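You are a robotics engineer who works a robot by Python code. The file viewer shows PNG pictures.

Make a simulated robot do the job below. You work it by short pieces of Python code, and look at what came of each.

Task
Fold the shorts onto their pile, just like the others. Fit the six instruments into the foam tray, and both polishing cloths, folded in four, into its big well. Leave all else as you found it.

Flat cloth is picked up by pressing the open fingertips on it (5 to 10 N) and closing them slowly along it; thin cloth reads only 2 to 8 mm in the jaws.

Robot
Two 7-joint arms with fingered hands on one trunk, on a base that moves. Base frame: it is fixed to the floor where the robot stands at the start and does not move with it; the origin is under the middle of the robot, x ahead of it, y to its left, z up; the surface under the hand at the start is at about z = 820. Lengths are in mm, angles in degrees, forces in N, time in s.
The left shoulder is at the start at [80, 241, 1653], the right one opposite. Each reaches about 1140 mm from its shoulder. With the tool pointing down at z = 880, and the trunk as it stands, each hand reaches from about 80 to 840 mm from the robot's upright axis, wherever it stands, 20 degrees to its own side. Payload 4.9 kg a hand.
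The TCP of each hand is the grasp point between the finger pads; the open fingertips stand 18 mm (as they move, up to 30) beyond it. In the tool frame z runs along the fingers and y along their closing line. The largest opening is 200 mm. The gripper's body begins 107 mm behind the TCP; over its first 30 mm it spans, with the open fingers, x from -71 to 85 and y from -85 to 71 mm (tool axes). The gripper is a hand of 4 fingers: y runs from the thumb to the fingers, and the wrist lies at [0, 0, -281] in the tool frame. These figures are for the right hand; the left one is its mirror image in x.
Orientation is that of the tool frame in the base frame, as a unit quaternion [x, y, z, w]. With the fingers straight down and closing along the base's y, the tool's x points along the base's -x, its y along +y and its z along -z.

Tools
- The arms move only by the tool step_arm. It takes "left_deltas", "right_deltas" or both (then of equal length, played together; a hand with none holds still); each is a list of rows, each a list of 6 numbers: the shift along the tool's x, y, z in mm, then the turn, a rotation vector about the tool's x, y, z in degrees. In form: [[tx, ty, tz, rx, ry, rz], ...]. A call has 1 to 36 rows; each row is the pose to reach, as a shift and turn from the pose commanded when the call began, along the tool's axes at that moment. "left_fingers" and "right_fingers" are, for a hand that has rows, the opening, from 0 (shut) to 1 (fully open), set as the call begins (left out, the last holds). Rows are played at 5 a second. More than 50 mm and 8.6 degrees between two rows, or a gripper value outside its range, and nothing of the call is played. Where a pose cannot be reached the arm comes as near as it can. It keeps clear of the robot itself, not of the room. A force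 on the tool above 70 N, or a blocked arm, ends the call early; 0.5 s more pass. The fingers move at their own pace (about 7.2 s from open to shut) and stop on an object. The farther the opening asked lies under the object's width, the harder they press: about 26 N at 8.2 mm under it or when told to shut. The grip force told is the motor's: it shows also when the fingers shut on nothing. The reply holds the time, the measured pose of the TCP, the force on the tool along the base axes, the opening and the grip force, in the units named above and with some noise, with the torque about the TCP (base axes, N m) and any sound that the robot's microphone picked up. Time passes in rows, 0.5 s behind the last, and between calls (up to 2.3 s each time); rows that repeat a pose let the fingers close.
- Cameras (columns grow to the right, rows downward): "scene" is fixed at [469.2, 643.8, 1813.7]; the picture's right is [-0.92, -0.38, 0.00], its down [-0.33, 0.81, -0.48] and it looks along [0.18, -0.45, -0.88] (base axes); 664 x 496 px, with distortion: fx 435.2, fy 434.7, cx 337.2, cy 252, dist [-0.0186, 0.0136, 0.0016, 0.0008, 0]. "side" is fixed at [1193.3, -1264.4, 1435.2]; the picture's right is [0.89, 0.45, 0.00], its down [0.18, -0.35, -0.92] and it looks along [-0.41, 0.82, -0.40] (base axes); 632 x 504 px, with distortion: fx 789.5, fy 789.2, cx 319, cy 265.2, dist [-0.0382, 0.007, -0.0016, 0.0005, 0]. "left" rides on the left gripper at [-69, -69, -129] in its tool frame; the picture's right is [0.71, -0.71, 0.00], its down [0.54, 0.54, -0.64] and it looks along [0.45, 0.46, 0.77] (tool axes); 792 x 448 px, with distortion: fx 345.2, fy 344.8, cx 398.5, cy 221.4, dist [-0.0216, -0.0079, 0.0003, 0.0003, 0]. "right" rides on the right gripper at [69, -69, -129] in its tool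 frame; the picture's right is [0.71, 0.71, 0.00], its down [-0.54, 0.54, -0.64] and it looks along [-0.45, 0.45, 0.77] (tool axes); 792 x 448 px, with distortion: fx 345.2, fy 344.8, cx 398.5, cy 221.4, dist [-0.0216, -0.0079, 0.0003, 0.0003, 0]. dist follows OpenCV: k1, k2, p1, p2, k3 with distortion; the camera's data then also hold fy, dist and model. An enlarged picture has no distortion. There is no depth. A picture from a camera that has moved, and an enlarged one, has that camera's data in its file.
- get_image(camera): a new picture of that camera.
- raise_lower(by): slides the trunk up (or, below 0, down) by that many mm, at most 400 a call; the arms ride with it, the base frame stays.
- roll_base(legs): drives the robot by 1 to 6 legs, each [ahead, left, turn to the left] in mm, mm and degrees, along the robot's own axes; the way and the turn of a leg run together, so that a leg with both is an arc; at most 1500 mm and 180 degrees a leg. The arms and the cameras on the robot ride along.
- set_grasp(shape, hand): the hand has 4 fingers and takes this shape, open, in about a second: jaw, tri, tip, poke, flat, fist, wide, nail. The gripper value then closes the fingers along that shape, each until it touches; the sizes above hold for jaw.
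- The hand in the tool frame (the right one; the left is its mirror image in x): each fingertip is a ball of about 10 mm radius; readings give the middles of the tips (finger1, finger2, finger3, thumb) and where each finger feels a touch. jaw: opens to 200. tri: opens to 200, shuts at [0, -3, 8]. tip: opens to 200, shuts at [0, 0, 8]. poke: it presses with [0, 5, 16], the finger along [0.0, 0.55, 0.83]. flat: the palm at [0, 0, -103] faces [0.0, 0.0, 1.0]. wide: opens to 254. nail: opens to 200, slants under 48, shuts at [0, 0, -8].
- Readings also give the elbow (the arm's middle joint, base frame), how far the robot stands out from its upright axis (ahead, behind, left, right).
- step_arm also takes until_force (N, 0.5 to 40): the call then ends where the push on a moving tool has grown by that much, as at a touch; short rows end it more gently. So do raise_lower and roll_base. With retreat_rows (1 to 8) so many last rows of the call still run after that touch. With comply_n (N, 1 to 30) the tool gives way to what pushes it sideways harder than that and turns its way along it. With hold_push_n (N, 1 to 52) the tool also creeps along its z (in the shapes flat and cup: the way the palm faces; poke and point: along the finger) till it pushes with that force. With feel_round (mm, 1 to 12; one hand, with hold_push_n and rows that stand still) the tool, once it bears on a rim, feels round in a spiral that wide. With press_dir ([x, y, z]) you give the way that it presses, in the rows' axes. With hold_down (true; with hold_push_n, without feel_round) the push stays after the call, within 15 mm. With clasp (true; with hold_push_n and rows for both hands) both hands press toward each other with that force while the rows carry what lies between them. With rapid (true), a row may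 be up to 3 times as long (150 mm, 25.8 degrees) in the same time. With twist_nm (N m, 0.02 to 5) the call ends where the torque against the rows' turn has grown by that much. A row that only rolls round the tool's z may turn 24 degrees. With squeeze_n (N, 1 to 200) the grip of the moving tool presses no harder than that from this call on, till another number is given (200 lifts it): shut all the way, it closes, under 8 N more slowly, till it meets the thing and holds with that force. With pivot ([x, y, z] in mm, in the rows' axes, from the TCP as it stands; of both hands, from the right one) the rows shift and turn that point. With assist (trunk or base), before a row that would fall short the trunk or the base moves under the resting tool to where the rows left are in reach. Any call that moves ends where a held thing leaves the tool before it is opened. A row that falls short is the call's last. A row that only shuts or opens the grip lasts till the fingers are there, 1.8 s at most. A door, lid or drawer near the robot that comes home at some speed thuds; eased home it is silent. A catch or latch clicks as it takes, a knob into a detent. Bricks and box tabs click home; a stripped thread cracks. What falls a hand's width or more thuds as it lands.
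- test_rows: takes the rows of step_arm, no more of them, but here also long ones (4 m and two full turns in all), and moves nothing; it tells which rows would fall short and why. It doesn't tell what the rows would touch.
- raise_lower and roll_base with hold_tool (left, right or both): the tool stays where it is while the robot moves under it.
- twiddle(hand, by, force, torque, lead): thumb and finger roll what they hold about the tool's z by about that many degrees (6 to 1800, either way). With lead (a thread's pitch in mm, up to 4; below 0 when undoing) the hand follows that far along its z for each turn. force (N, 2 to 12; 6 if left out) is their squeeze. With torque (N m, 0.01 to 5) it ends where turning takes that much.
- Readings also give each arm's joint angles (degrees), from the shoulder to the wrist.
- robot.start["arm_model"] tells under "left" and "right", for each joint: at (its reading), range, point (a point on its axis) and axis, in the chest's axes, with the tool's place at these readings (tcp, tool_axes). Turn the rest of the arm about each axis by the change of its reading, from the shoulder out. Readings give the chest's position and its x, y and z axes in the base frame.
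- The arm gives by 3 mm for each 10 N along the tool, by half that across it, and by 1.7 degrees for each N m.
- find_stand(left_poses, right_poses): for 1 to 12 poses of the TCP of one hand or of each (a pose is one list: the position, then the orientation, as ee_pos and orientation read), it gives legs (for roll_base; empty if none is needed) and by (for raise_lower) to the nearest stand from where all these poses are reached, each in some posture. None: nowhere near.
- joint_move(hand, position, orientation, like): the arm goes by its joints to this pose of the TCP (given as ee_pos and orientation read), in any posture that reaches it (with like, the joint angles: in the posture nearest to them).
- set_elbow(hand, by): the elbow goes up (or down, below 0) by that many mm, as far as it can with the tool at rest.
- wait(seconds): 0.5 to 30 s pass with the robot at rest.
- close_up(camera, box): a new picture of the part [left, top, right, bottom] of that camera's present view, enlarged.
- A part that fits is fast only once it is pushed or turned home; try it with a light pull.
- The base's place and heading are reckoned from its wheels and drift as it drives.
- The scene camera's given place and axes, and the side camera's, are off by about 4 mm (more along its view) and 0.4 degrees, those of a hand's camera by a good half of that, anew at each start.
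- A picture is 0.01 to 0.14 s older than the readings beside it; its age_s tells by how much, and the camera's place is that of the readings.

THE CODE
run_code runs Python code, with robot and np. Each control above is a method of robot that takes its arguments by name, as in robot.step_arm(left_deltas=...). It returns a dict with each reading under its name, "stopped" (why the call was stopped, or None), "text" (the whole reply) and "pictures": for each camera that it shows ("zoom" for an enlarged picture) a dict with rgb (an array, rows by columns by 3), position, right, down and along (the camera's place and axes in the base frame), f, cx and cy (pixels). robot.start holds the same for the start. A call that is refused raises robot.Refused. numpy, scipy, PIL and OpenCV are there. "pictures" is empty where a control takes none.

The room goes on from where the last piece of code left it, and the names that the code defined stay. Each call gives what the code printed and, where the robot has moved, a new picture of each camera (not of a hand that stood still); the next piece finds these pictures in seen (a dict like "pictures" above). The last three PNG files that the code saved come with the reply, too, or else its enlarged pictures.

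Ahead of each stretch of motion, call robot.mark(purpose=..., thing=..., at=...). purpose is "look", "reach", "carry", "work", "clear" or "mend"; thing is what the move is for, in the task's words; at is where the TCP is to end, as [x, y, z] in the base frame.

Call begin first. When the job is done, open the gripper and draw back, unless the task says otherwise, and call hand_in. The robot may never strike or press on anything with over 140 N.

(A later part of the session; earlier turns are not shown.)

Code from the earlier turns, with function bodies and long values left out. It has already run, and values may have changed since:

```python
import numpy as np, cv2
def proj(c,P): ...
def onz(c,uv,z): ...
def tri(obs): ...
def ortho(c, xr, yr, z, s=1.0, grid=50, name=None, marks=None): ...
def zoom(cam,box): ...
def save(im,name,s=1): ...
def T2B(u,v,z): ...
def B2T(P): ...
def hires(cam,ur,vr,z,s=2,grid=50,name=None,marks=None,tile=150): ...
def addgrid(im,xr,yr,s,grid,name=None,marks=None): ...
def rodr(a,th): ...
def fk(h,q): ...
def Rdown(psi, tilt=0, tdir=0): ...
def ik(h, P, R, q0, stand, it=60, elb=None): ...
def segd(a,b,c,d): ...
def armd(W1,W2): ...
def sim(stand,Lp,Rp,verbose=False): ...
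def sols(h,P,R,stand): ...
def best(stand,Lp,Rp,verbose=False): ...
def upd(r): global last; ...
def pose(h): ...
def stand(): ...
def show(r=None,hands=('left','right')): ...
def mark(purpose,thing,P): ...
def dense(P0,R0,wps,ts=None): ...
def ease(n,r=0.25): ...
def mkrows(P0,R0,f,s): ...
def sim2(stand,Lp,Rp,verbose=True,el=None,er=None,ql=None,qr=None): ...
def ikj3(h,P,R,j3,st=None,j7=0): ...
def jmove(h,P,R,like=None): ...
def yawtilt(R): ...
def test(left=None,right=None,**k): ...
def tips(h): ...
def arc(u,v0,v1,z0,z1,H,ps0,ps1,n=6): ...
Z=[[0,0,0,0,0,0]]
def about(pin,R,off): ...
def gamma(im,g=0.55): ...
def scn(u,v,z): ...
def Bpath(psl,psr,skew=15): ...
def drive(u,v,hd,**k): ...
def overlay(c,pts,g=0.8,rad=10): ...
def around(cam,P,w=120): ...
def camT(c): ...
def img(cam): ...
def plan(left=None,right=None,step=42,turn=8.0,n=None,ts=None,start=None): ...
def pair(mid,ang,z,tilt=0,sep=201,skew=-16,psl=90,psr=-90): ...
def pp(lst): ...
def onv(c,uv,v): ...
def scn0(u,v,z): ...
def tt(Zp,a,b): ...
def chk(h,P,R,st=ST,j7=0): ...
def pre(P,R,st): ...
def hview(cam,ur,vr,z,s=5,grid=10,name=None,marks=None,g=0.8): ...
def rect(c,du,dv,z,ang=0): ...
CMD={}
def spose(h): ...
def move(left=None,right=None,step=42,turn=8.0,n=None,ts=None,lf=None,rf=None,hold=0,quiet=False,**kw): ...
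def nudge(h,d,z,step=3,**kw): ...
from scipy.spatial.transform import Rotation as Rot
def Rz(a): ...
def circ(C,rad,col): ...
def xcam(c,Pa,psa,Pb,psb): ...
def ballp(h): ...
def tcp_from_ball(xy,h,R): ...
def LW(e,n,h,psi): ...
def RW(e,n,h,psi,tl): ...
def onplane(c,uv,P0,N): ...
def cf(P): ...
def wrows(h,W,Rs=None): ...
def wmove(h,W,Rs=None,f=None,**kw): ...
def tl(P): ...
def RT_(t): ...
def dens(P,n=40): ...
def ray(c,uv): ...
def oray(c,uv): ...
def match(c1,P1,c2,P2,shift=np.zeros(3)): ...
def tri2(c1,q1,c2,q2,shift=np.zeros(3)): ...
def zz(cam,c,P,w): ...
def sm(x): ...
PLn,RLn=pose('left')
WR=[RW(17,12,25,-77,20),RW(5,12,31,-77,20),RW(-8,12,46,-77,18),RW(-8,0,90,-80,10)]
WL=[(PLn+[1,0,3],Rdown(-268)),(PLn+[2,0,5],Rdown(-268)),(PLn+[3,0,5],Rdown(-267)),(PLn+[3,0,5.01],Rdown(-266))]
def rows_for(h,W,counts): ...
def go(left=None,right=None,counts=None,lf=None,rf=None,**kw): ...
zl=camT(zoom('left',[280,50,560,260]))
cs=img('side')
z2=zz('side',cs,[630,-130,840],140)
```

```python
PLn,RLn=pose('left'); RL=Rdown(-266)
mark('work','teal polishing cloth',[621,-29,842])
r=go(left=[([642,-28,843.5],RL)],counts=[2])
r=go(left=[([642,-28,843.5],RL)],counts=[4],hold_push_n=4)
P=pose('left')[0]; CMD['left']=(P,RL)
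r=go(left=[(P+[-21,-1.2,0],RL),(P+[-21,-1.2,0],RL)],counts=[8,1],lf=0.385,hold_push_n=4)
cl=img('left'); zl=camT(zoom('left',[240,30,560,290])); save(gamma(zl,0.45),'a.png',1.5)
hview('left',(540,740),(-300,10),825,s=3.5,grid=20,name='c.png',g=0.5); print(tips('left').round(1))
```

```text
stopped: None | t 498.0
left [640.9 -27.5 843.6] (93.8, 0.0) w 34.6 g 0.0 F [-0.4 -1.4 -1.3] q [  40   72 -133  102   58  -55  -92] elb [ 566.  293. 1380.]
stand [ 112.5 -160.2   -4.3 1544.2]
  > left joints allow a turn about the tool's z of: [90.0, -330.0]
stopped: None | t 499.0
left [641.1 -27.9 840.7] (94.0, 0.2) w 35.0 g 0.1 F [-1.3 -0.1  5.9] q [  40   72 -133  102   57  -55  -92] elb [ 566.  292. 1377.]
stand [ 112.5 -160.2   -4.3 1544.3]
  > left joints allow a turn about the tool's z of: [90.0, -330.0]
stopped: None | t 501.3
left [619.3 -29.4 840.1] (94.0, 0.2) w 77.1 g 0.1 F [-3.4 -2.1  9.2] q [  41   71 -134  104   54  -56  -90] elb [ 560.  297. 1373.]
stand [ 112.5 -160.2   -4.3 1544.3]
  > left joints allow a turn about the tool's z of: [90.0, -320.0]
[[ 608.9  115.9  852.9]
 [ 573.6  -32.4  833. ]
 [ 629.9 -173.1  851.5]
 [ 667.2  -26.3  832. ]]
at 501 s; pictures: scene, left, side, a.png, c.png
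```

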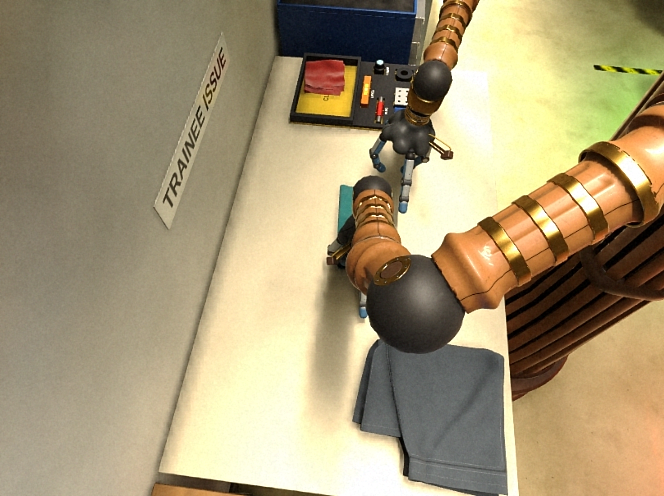

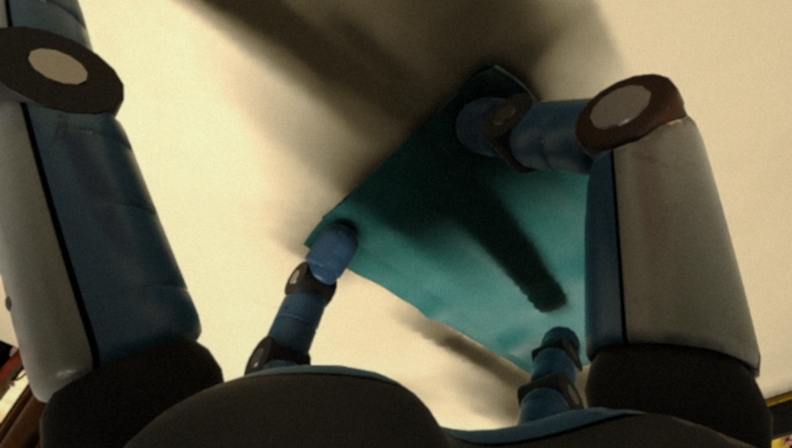

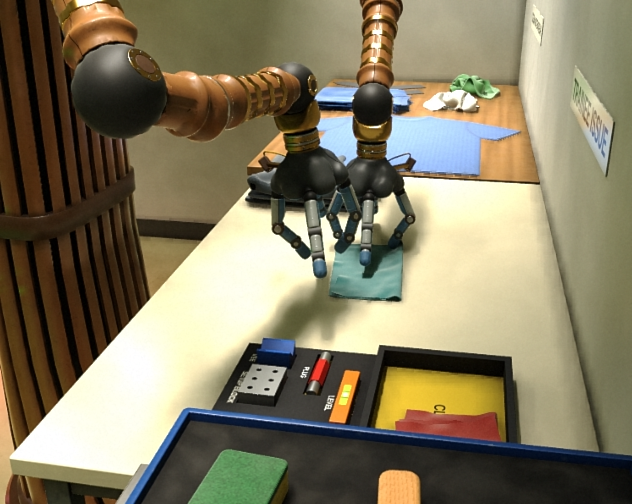

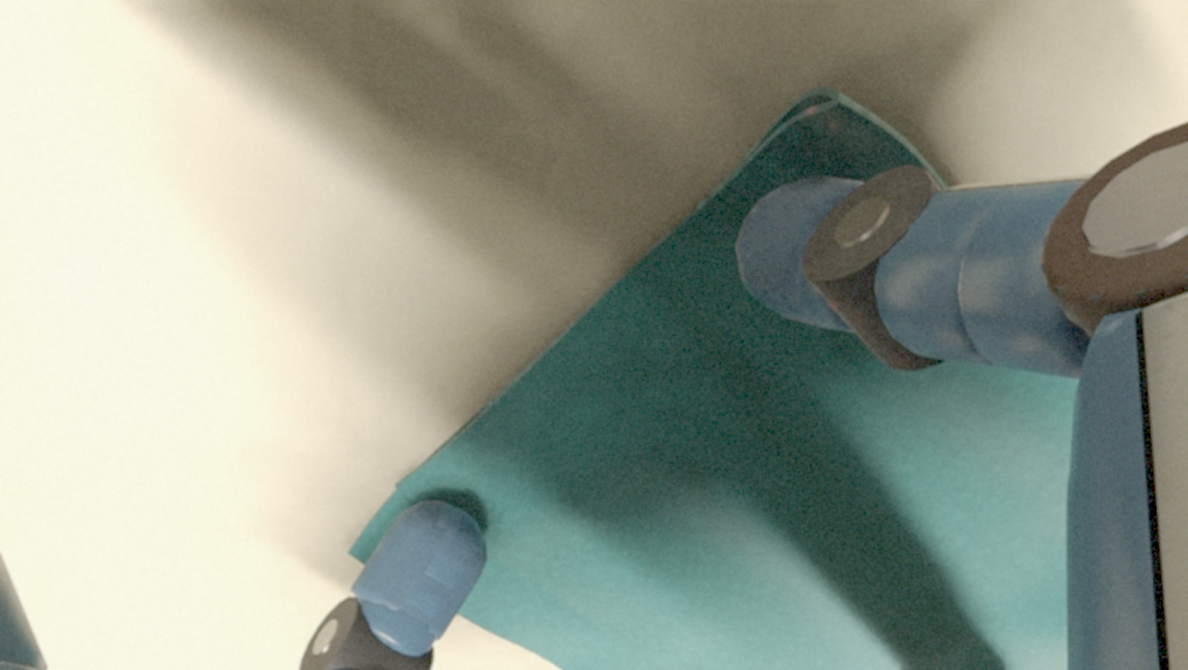

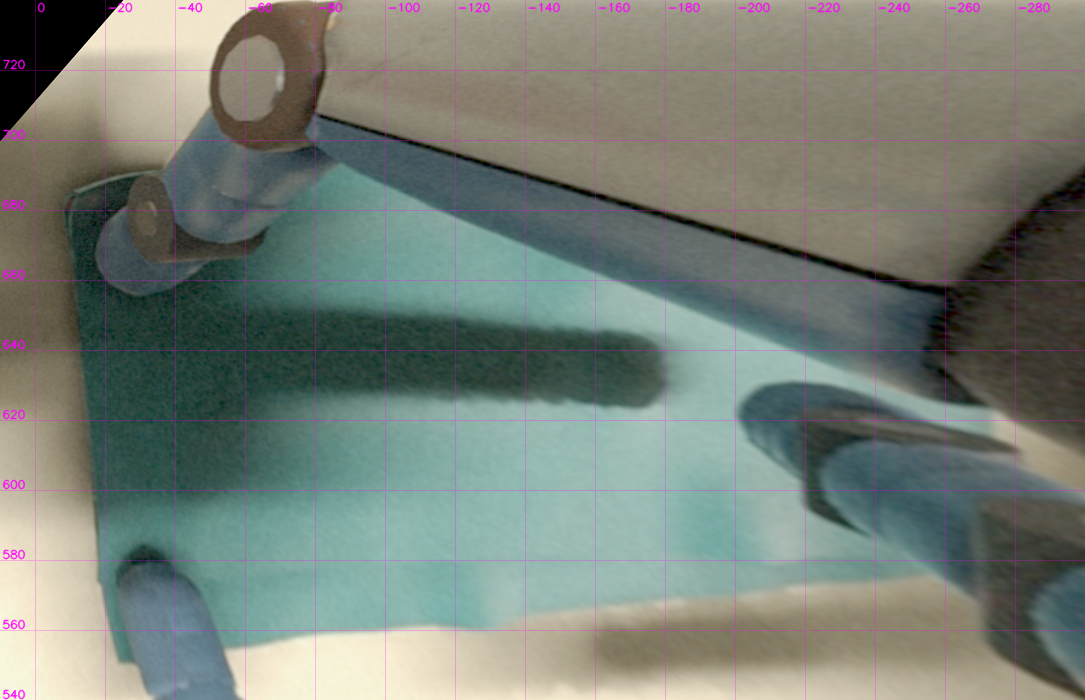

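```python
P=pose('left')[0]; CMD['left']=(P,RL)
mark('clear','teal polishing cloth',[619,0,930])
r=go(left=[(P+[0,0,14],RL),(P+[0,8,50],RL),([619,0,930],RL)],counts=[2,2,2])
cl=img('left'); 
hview('left',(530,730),(-300,10),825,s=3.5,grid=20,name='a.png',g=0.6)
hview('right',(530,730),(-300,10),825,s=3.5,grid=20,name='b.png',g=0.6)
cs=img('side'); z2=zz('side',cs,[630,-130,830],130); save(gamma(z2,0.8),'c.png',1.5)
```

```text
stopped: None | t 503.1
left [619.8   1.  926.3] (93.8, 0.0) w 77.1 g 0.0 F [-1.6  0.2 -1.3] q [  46   80 -132  116   59  -59  -90] elb [ 556.  341. 1439.]
stand [ 112.5 -160.2   -4.3 1544.2]
  > left joints allow a turn about the tool's z of: [90.0, -330.0]
at 503 s; pictures: scene, left, side, a.png, b.png, c.png
```

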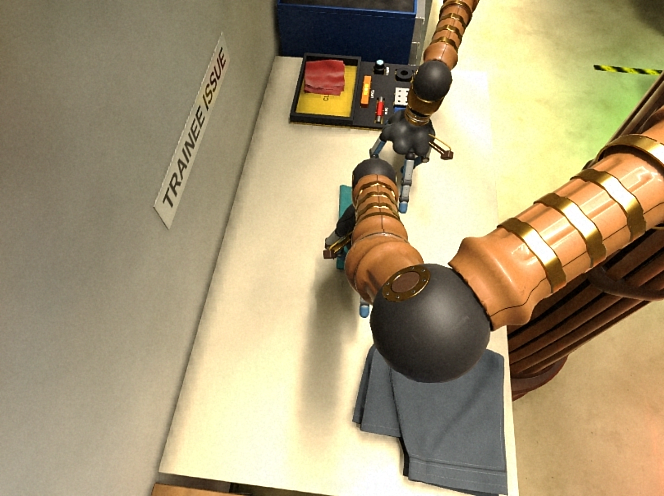

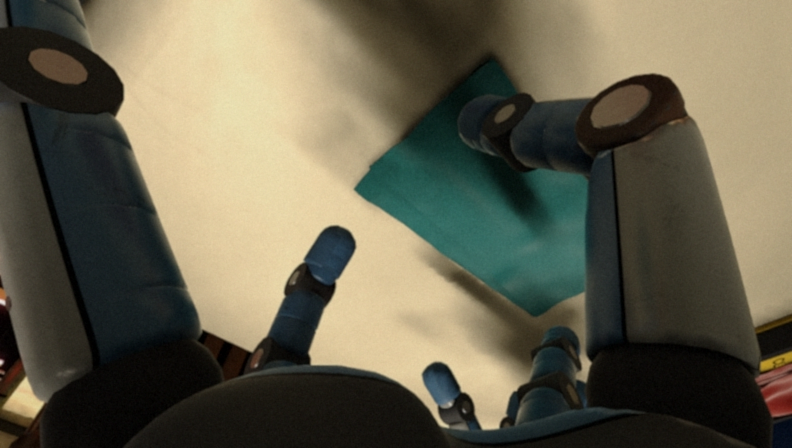

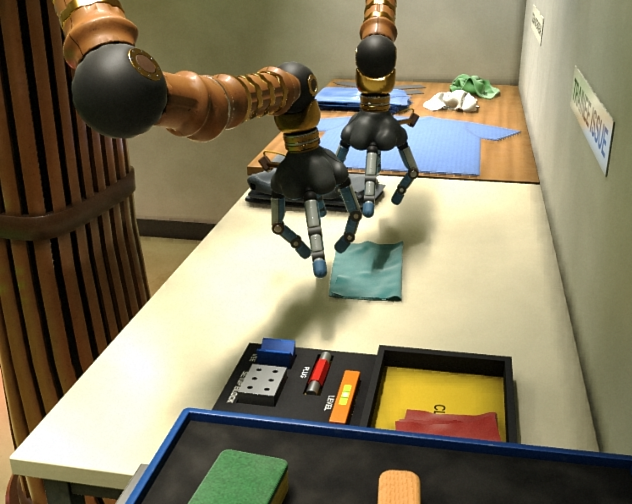

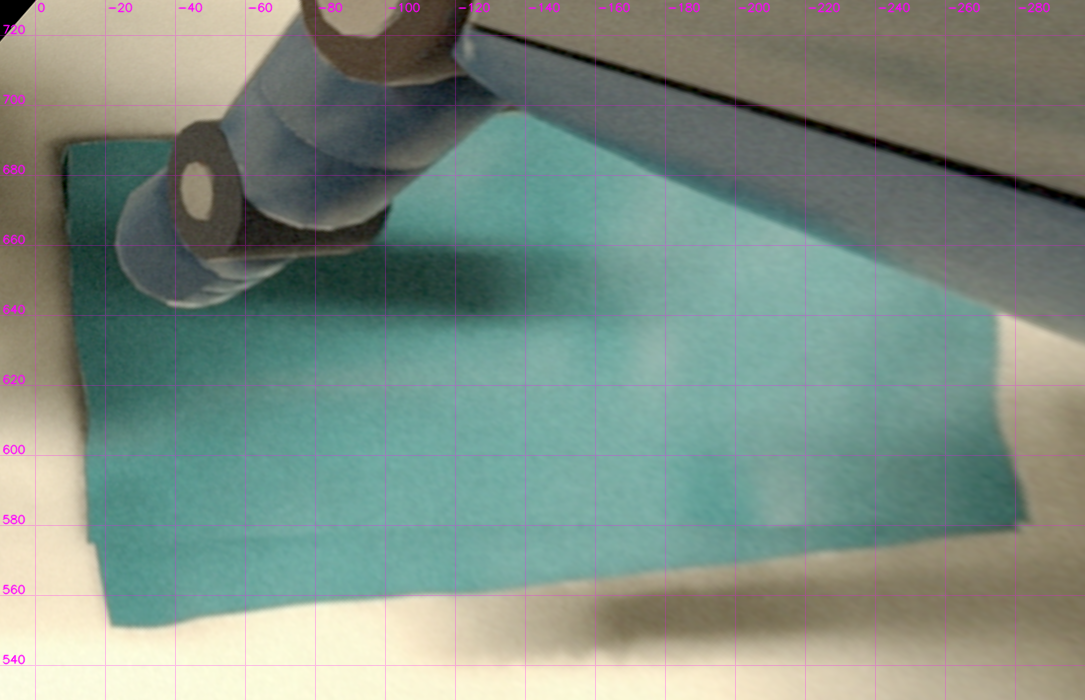

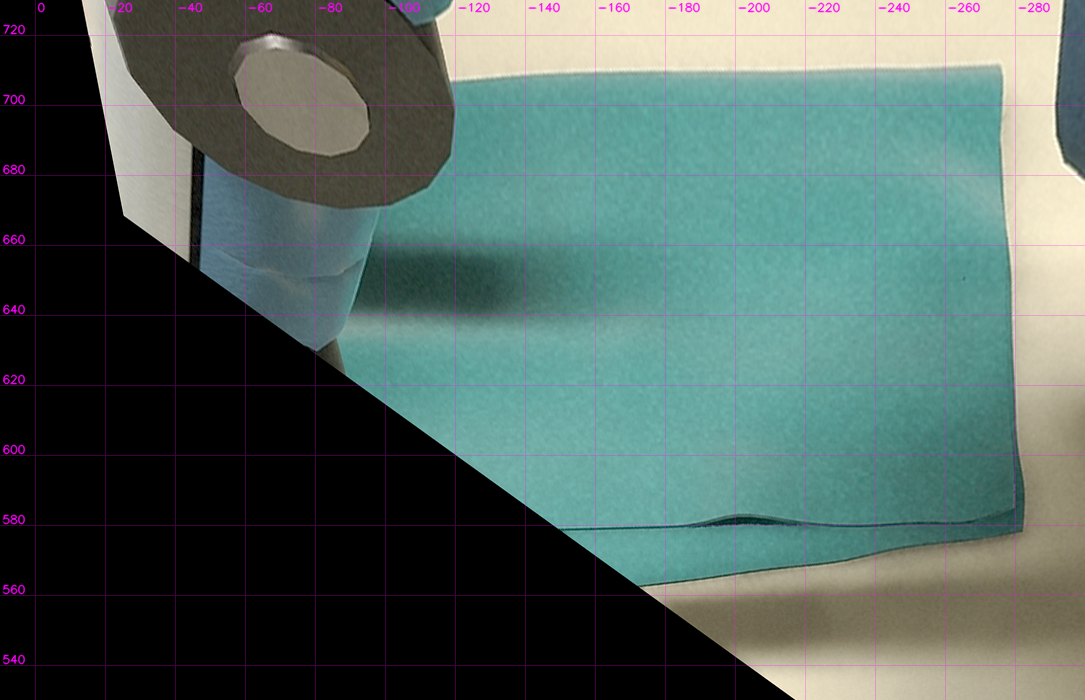

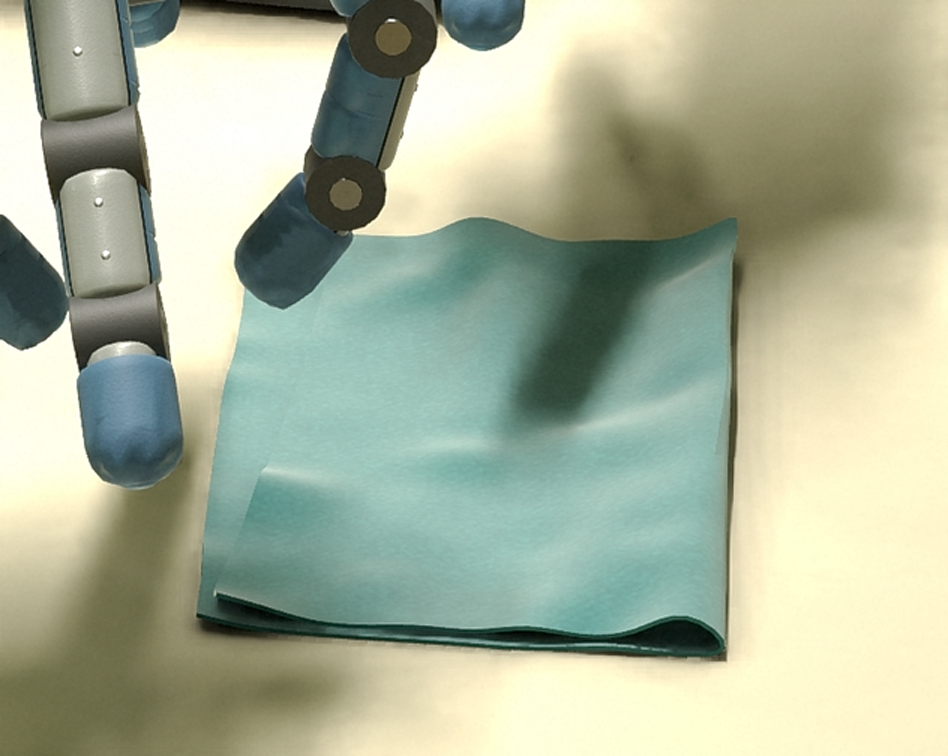

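```python
PSI=-176.4; M=np.array([636.,-145.5])
WL=[([595,90,985],Rdown(-255)),([520,170,1050],Rdown(-230)),([430,215,1085],Rdown(-200)),([400,220,1090],Rdown(-185))]
WR=[([572,-272,925],Rdown(-90,7,10)),([600,-230,925],Rdown(-120)),([626,-170,910],Rdown(-155)),([M[0],M[1],885],Rdown(PSI))]
t=test(left=WL,right=WR)
```

```text
15 rows; left hand would fall short: row 11, 12, 13, 14, 15 (row 11: joint 4 at its end (1 is at the shoulder); short by 5.0 mm and 1.0 degrees; the last pose is in reach with the trunk moved by 50.0 mm; with assist the robot looks for a place from which the rows are in reach)
at 503 s; pictures: scene, side
```

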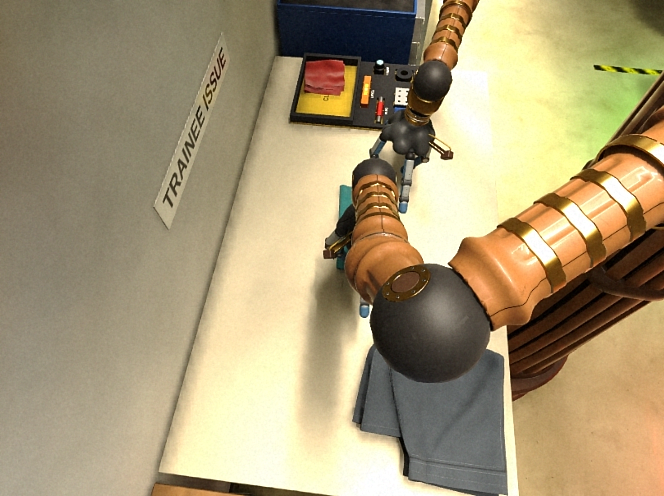

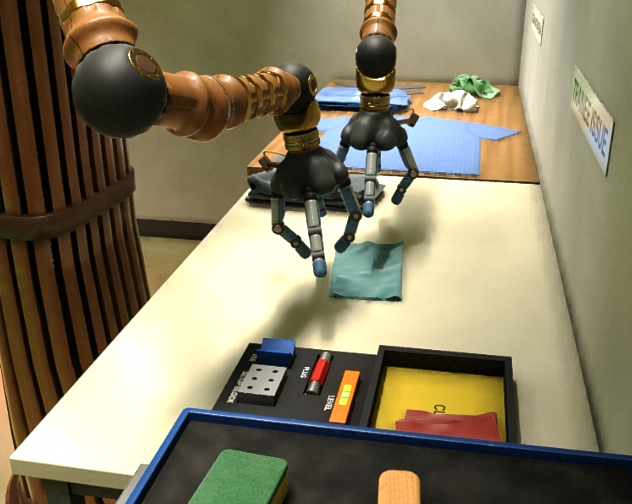

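```python
WL=[([595,90,970],Rdown(-255)),([540,180,1000],Rdown(-235,4,30)),([470,255,1010],Rdown(-210,10,30)),([440,290,1010],Rdown(-195,14,30))]
t=test(left=WL,right=WR)
```

```text
15 rows; every row is in reach
at 503 s; pictures: scene, side
```

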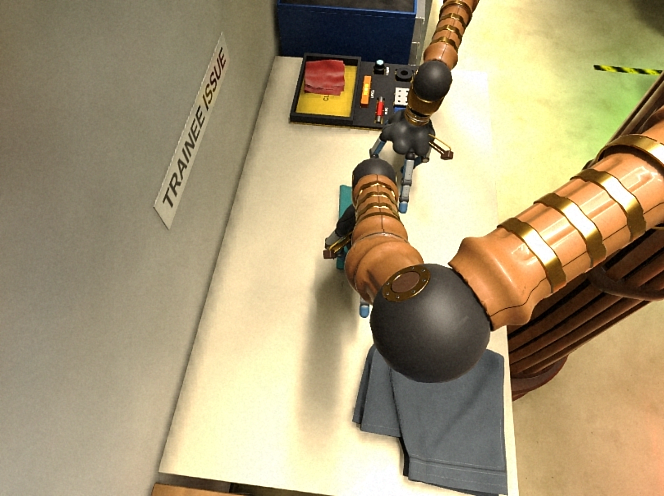

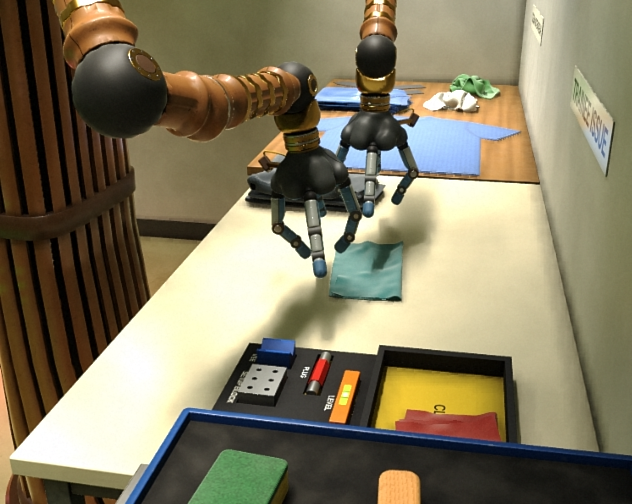

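```python
mark('reach','teal polishing cloth',[M[0],M[1],841])
r=go(left=WL,right=WR,counts=[3,4,5,3],rf=0.19)
hires('scene',(530,730),(-300,10),825,s=3.5,grid=20,name='a.png')
hview('right',(530,730),(-300,10),825,s=3.5,grid=20,name='b.png',g=0.6); print(tips('right').round(1))
```

```text
stopped: None | t 507.2
left [ 439.1  288.5 1010.1] (166.1, 13.8) w 77.1 g 0.0 F [-0.2  0.5 -1.8] q [ 103   92 -144  142   27  -59  -39] elb [ 171.  519. 1524.]
right [ 635.7 -145.3  886.4] (-176.2, 0.2) w 38.0 g 0.1 F [ 1.6 -0.2  0.2] q [ 25  27 -80  94  27 -98 140] elb [ 375. -473. 1149.]
stand [ 112.5 -160.2   -4.3 1545.2]
  > left joints allow a turn about the tool's z of: [130.0, -210.0]
  > right joints allow a turn about the tool's z of: [40.0, -350.0]
[[ 774.9 -135.9  894.9]
 [ 637.3 -174.2  878.7]
 [ 491.9 -154.8  897. ]
 [ 633.6 -116.2  877.8]]
at 507 s; pictures: scene, right, left, side, a.png, b.png
```

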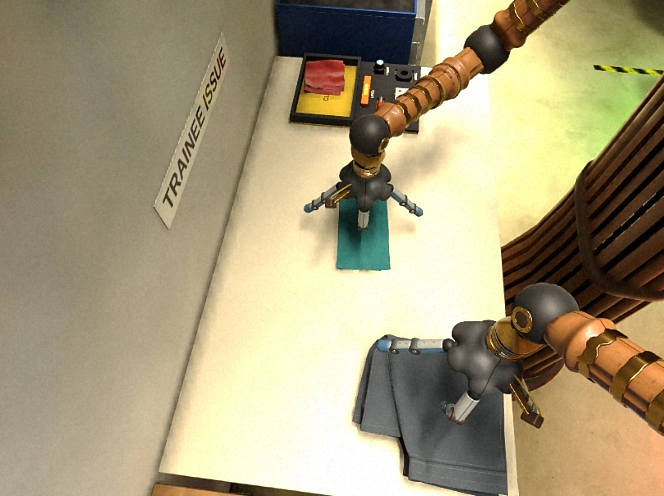

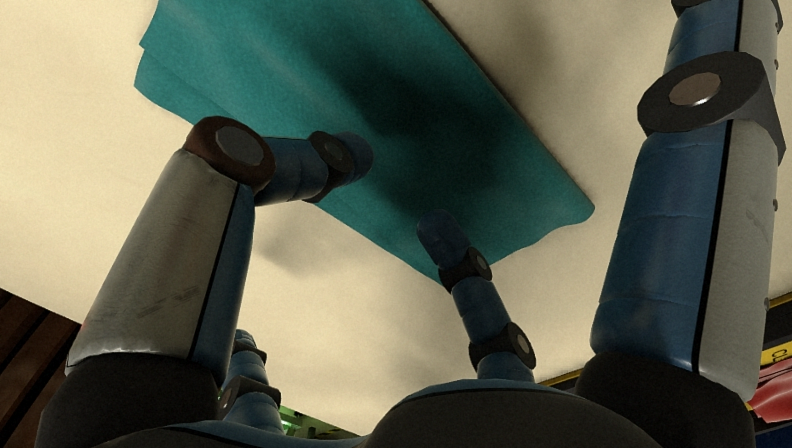

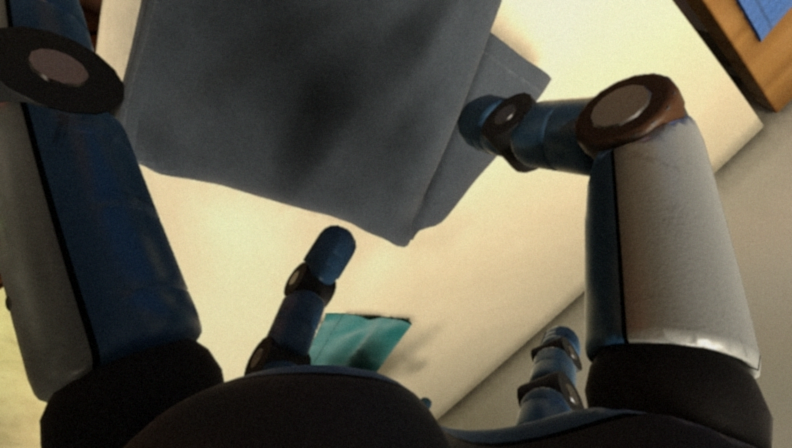

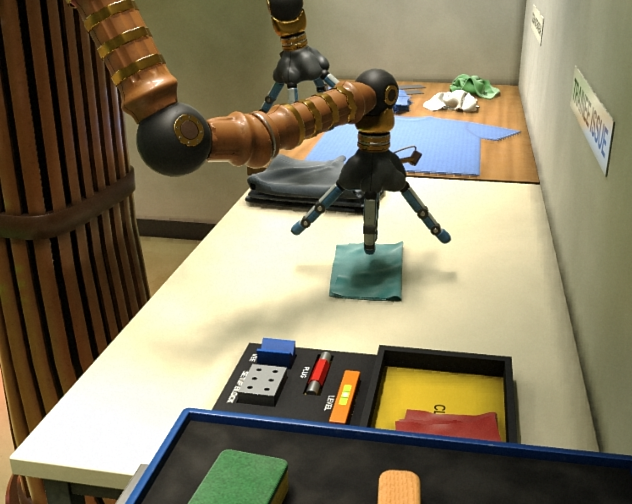

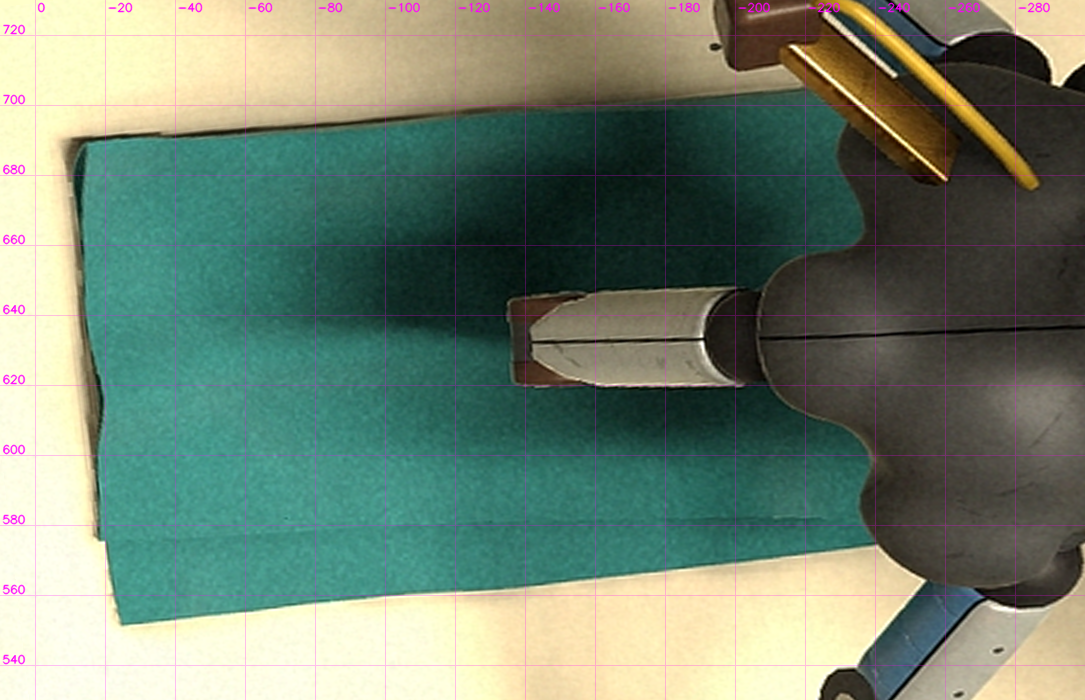

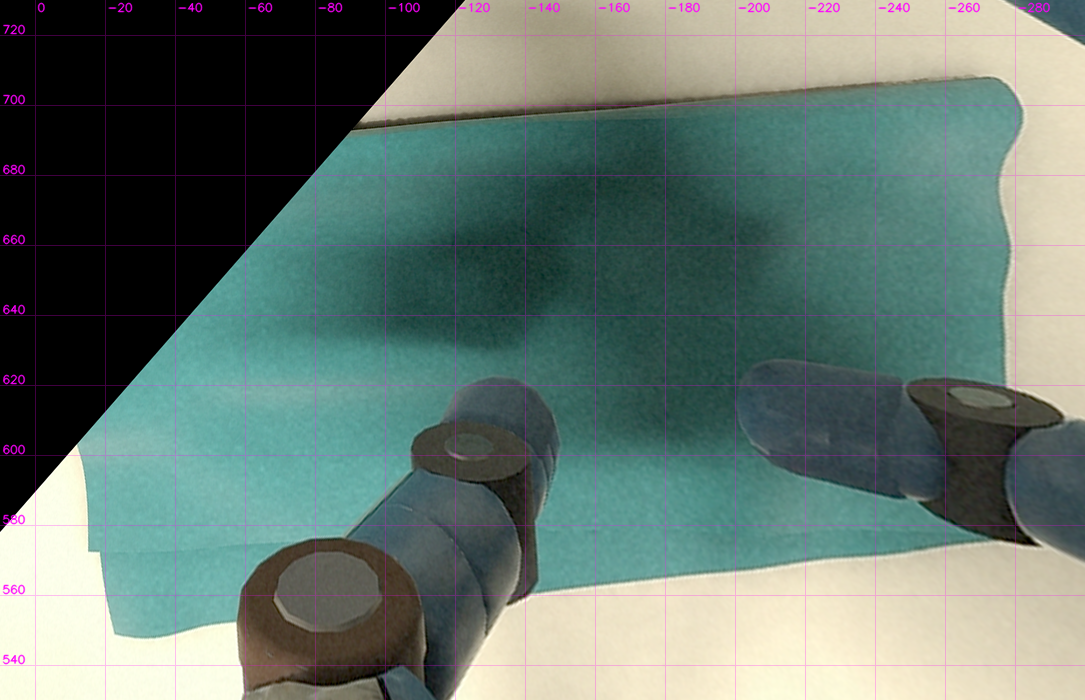

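```python
PSI=-175.6; RR=Rdown(PSI)
r=go(right=[([636,-145.7,856],RR),([636,-145.7,845.5],RR)],counts=[2,2])
r=upd(robot.step_arm(right_deltas=Z*7,hold_push_n=8)); show(r,('right',))
r=upd(robot.step_arm(right_deltas=Z*11,right_fingers=0,hold_push_n=8,squeeze_n=22)); show(r,('right',))
CMD['right']=(pose('right')[0],RR)
cs=img('side'); z2=zz('side',cs,[636,-145,835],110); save(gamma(z2,0.8),'c.png',1.5)
hview('right',(530,730),(-300,10),825,s=3.5,grid=20,name='b.png',g=0.6)
zr=camT(zoom('right',[270,60,550,260])); save(gamma(zr,0.45),'a.png',1.5)
```

```text
stopped: None | t 508.4
right [ 635.4 -145.7  846.1] (-175.7, 0.2) w 38.0 g 0.0 F [ 2.2 -0.   0.6] q [ 24  25 -80  89  25 -93 138] elb [ 367. -466. 1144.]
stand [ 112.5 -160.2   -4.3 1545.1]
  > right joints allow a turn about the tool's z of: [40.0, -350.0]
stopped: None | t 510.3
right [ 635.8 -145.4  840.3] (-175.7, 0.2) w 37.6 g 0.0 F [-0.3  0.4  8.1] q [ 24  25 -80  88  25 -92 138] elb [ 366. -464. 1143.]
stand [ 112.5 -160.2   -4.3 1545.2]
  > right joints allow a turn about the tool's z of: [40.0, -350.0]
stopped: None | t 514.3
right [ 635.9 -145.6  840.2] (-175.9, 0.0) w 0.0 g 22.4 F [1.3 0.6 8.6] q [ 24  25 -80  88  25 -92 138] elb [ 365. -464. 1143.]
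stand [ 112.5 -160.2   -4.3 1545.2]
  > right joints allow a turn about the tool's z of: [40.0, -350.0]
at 514 s; pictures: scene, right, side, c.png, b.png, a.png
```

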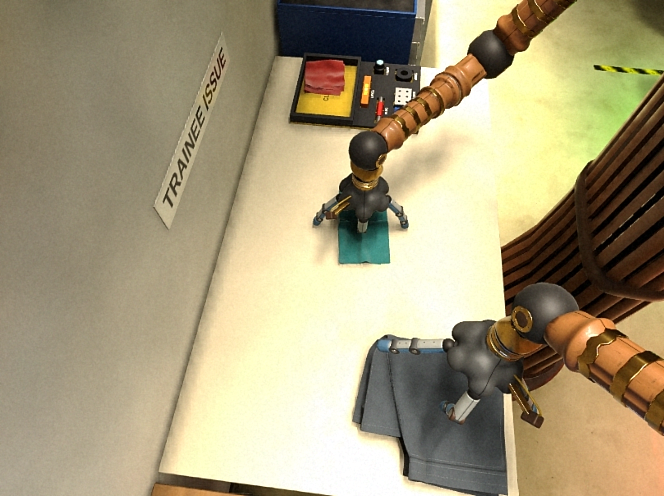

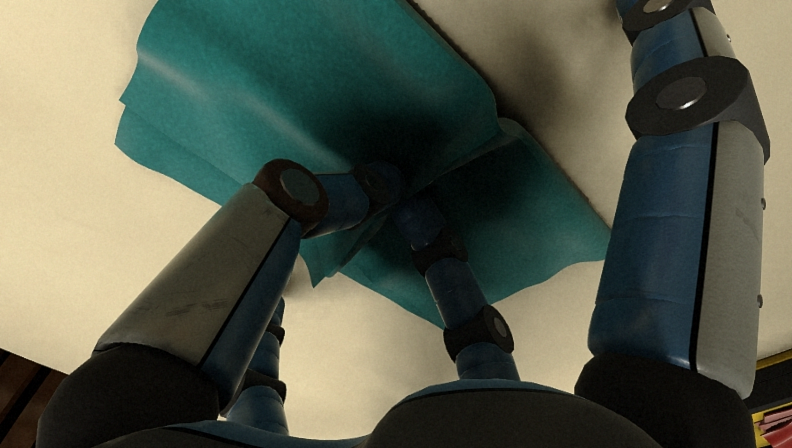

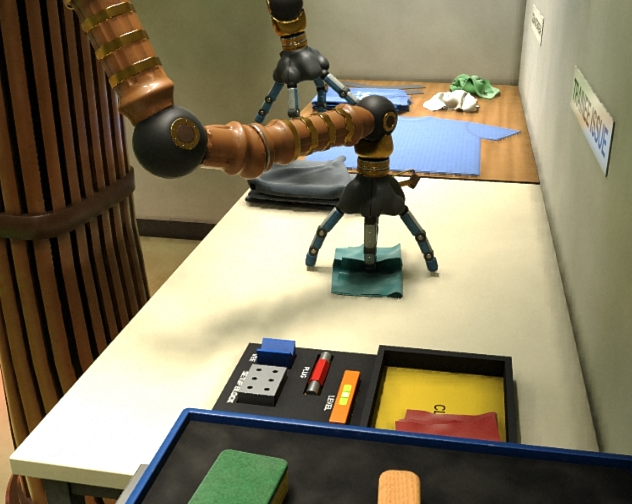

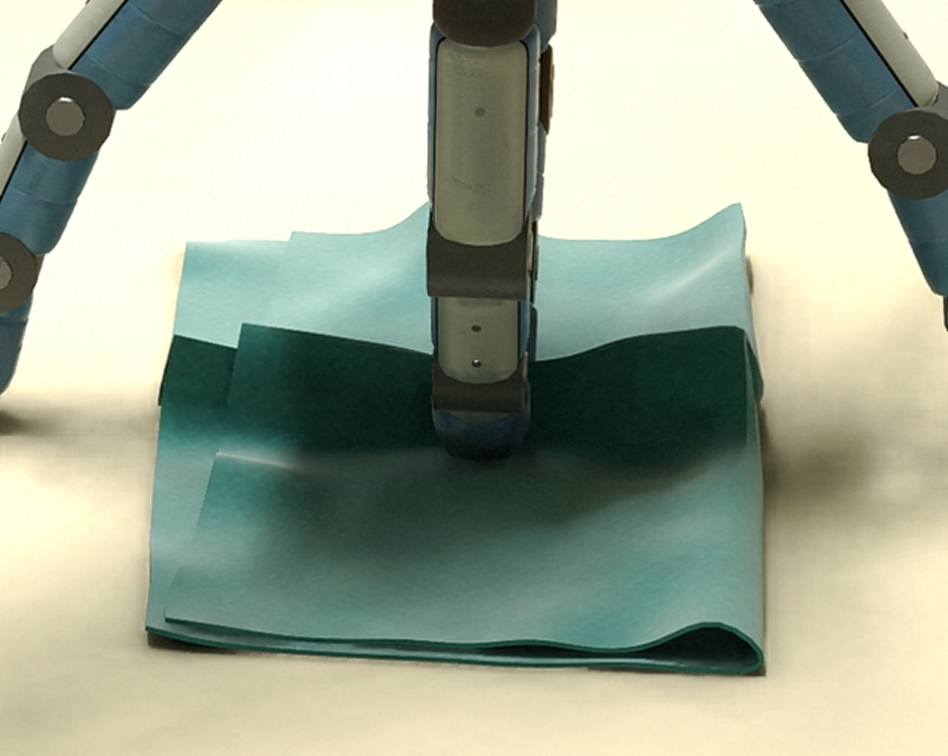

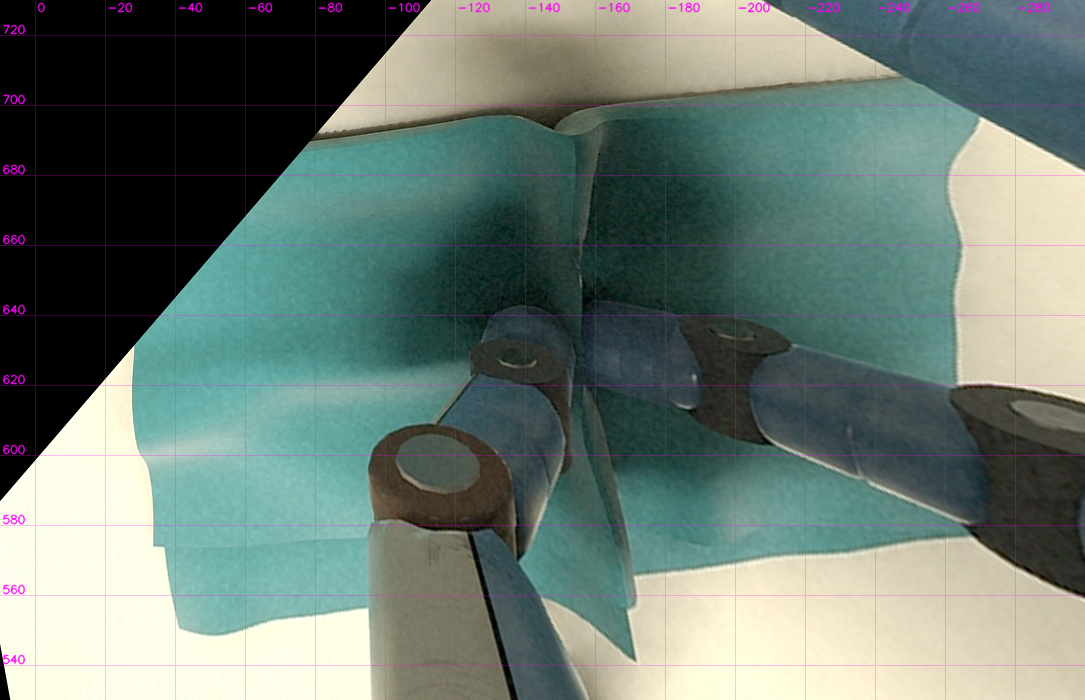

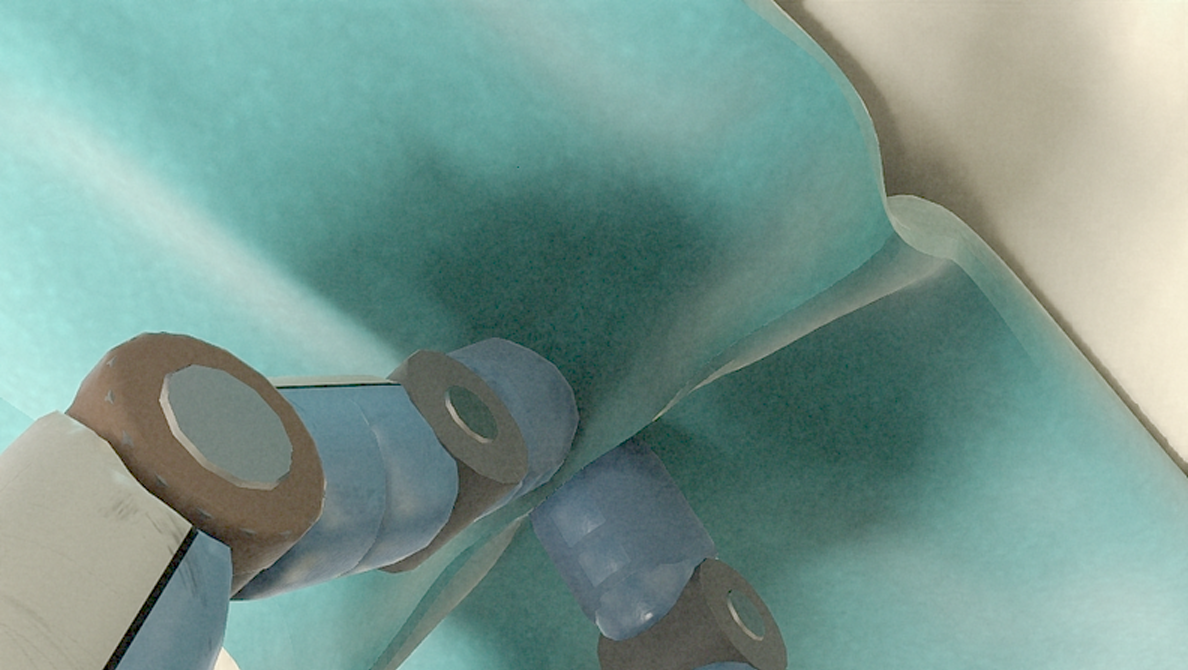

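```python
P=pose('right')[0]; R180=Rdown(-180)
W=[(P+[0,0,16],RR),(P+[0,0,75],RR),(P+[4,-4,135],RR),([670,-190,998],Rdown(-177)),([760,-320,998],Rdown(-179)),([795,-390,990],R180),([799,-415,985],R180)]
mark('carry','teal polishing cloth',[799,-625,878])
r=go(right=W,counts=[2,4,3,3,6,4,3])
cs=img('side'); z2=zz('side',cs,[799,-430,915],200); save(gamma(z2,0.8),'a.png',1.5)
csc=img('scene'); z3=zz('scene',csc,[799,-470,900],130); save(gamma(z3,0.8),'b.png',1.5)
```

```text
stopped: None | t 519.7
right [ 799.2 -415.1  980.4] (-179.9, 0.4) w 0.0 g 22.3 F [ 1.8  0.5 -0.4] q [  39   40  -68   86   38 -101  118] elb [ 421. -586. 1215.]
stand [ 112.5 -160.2   -4.3 1545.3]
  > right joints allow a turn about the tool's z of: [70.0, -310.0]
at 520 s; pictures: scene, right, side, a.png, b.png
```

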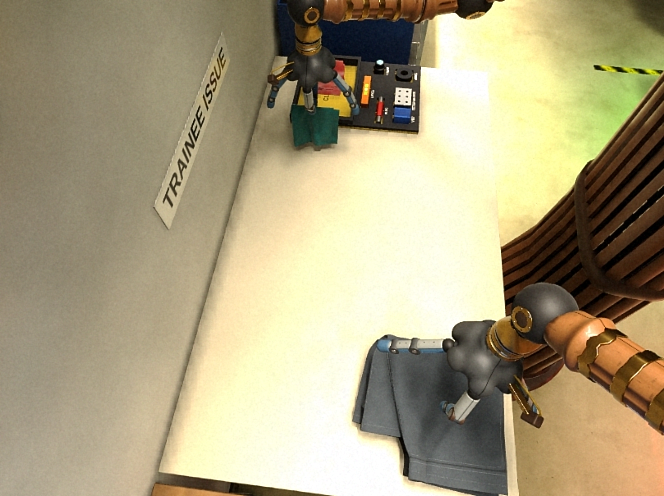

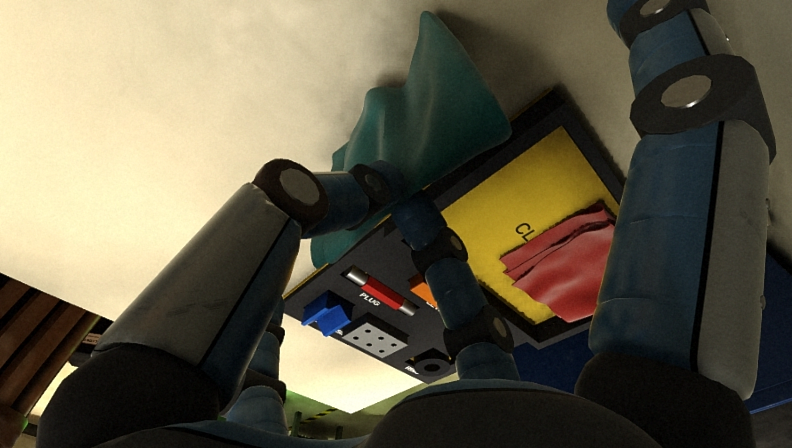

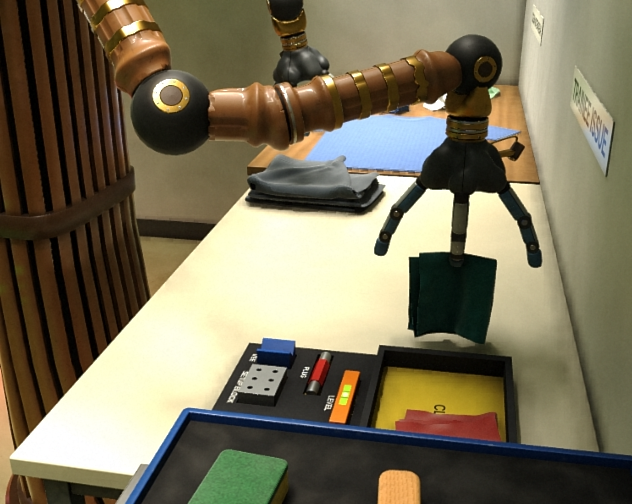

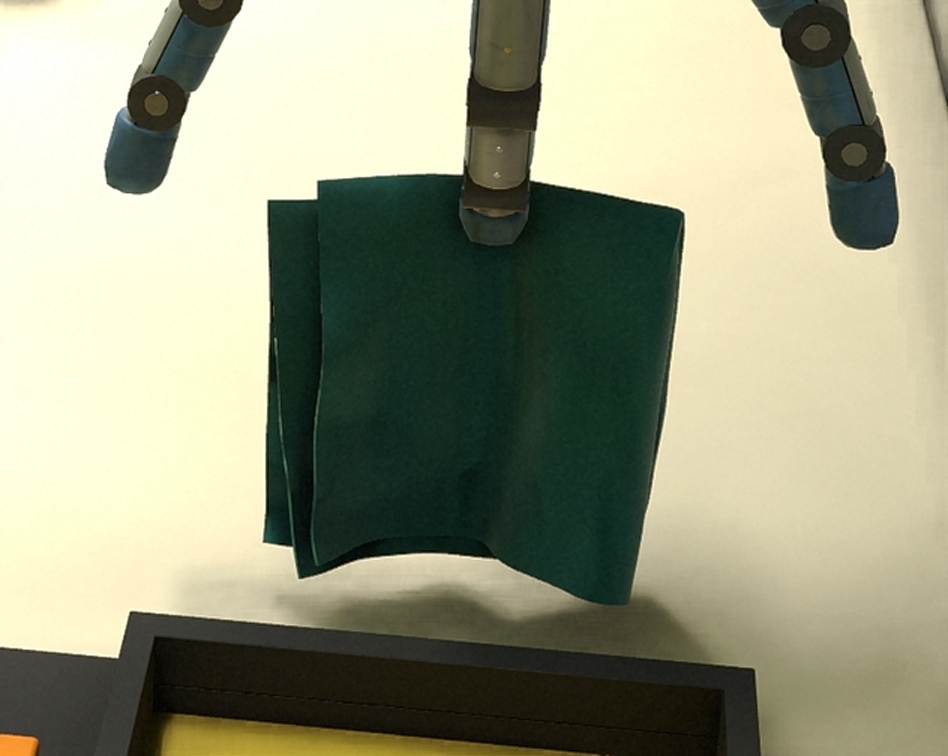

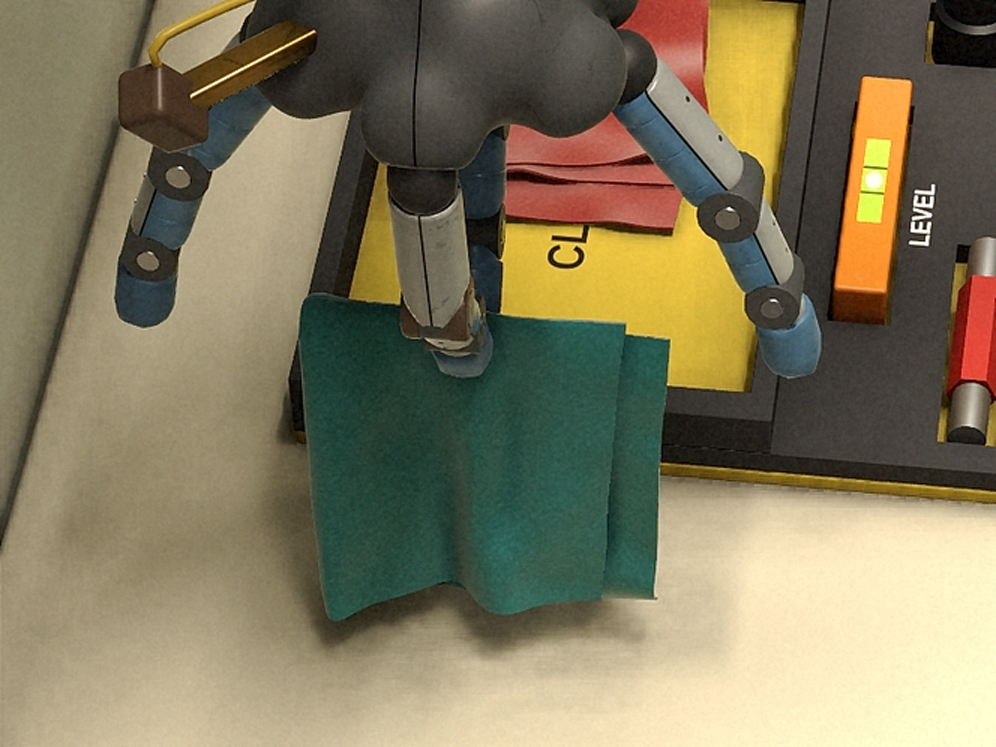

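```python
print([onv(z2,np.array(q)/1.5,-415).round(0) for q in [(268,200),(318,181),(683,212),(263,543),(628,603)]])
print('well corners',[onz(z2,np.array(q)/1.5,857).round(0) for q in [(155,637),(722,690),(130,612),(755,668)]])
W=[([799,-455,968],R180),([799,-500,948],R180),([799,-545,918],R180),([799,-580,900],R180),([799,-600,893],R180)]
r=go(right=W,counts=[3,4,4,4,3])
cs=img('side'); z2=zz('side',cs,[795,-570,860],170); save(gamma(z2,0.7),'a.png',1.5)
csc=img('scene'); z3=zz('scene',csc,[795,-570,860],110); save(gamma(z3,0.8),'b.png',1.5)
```

```text
[array([ 729., -415.,  966.]), array([ 745., -415.,  974.]), array([ 862., -415.,  972.]), array([ 733., -415.,  839.]), array([ 857., -415.,  828.])]
well corners [array([ 707., -519.,  857.]), array([ 882., -520.,  857.]), array([ 697., -504.,  857.]), array([ 893., -504.,  857.])]
stopped: None | t 526.6
right [ 799.8 -600.5  893.9] (-179.8, 0.4) w 0.0 g 22.5 F [0.9 1.5 1.2] q [ 50  41 -69  71  38 -88  98] elb [ 383. -633. 1217.]
stand [ 112.5 -160.2   -4.3 1544.9]
  > right joints allow a turn about the tool's z of: [90.0, -280.0]
at 527 s; pictures: scene, right, side, a.png, b.png
```

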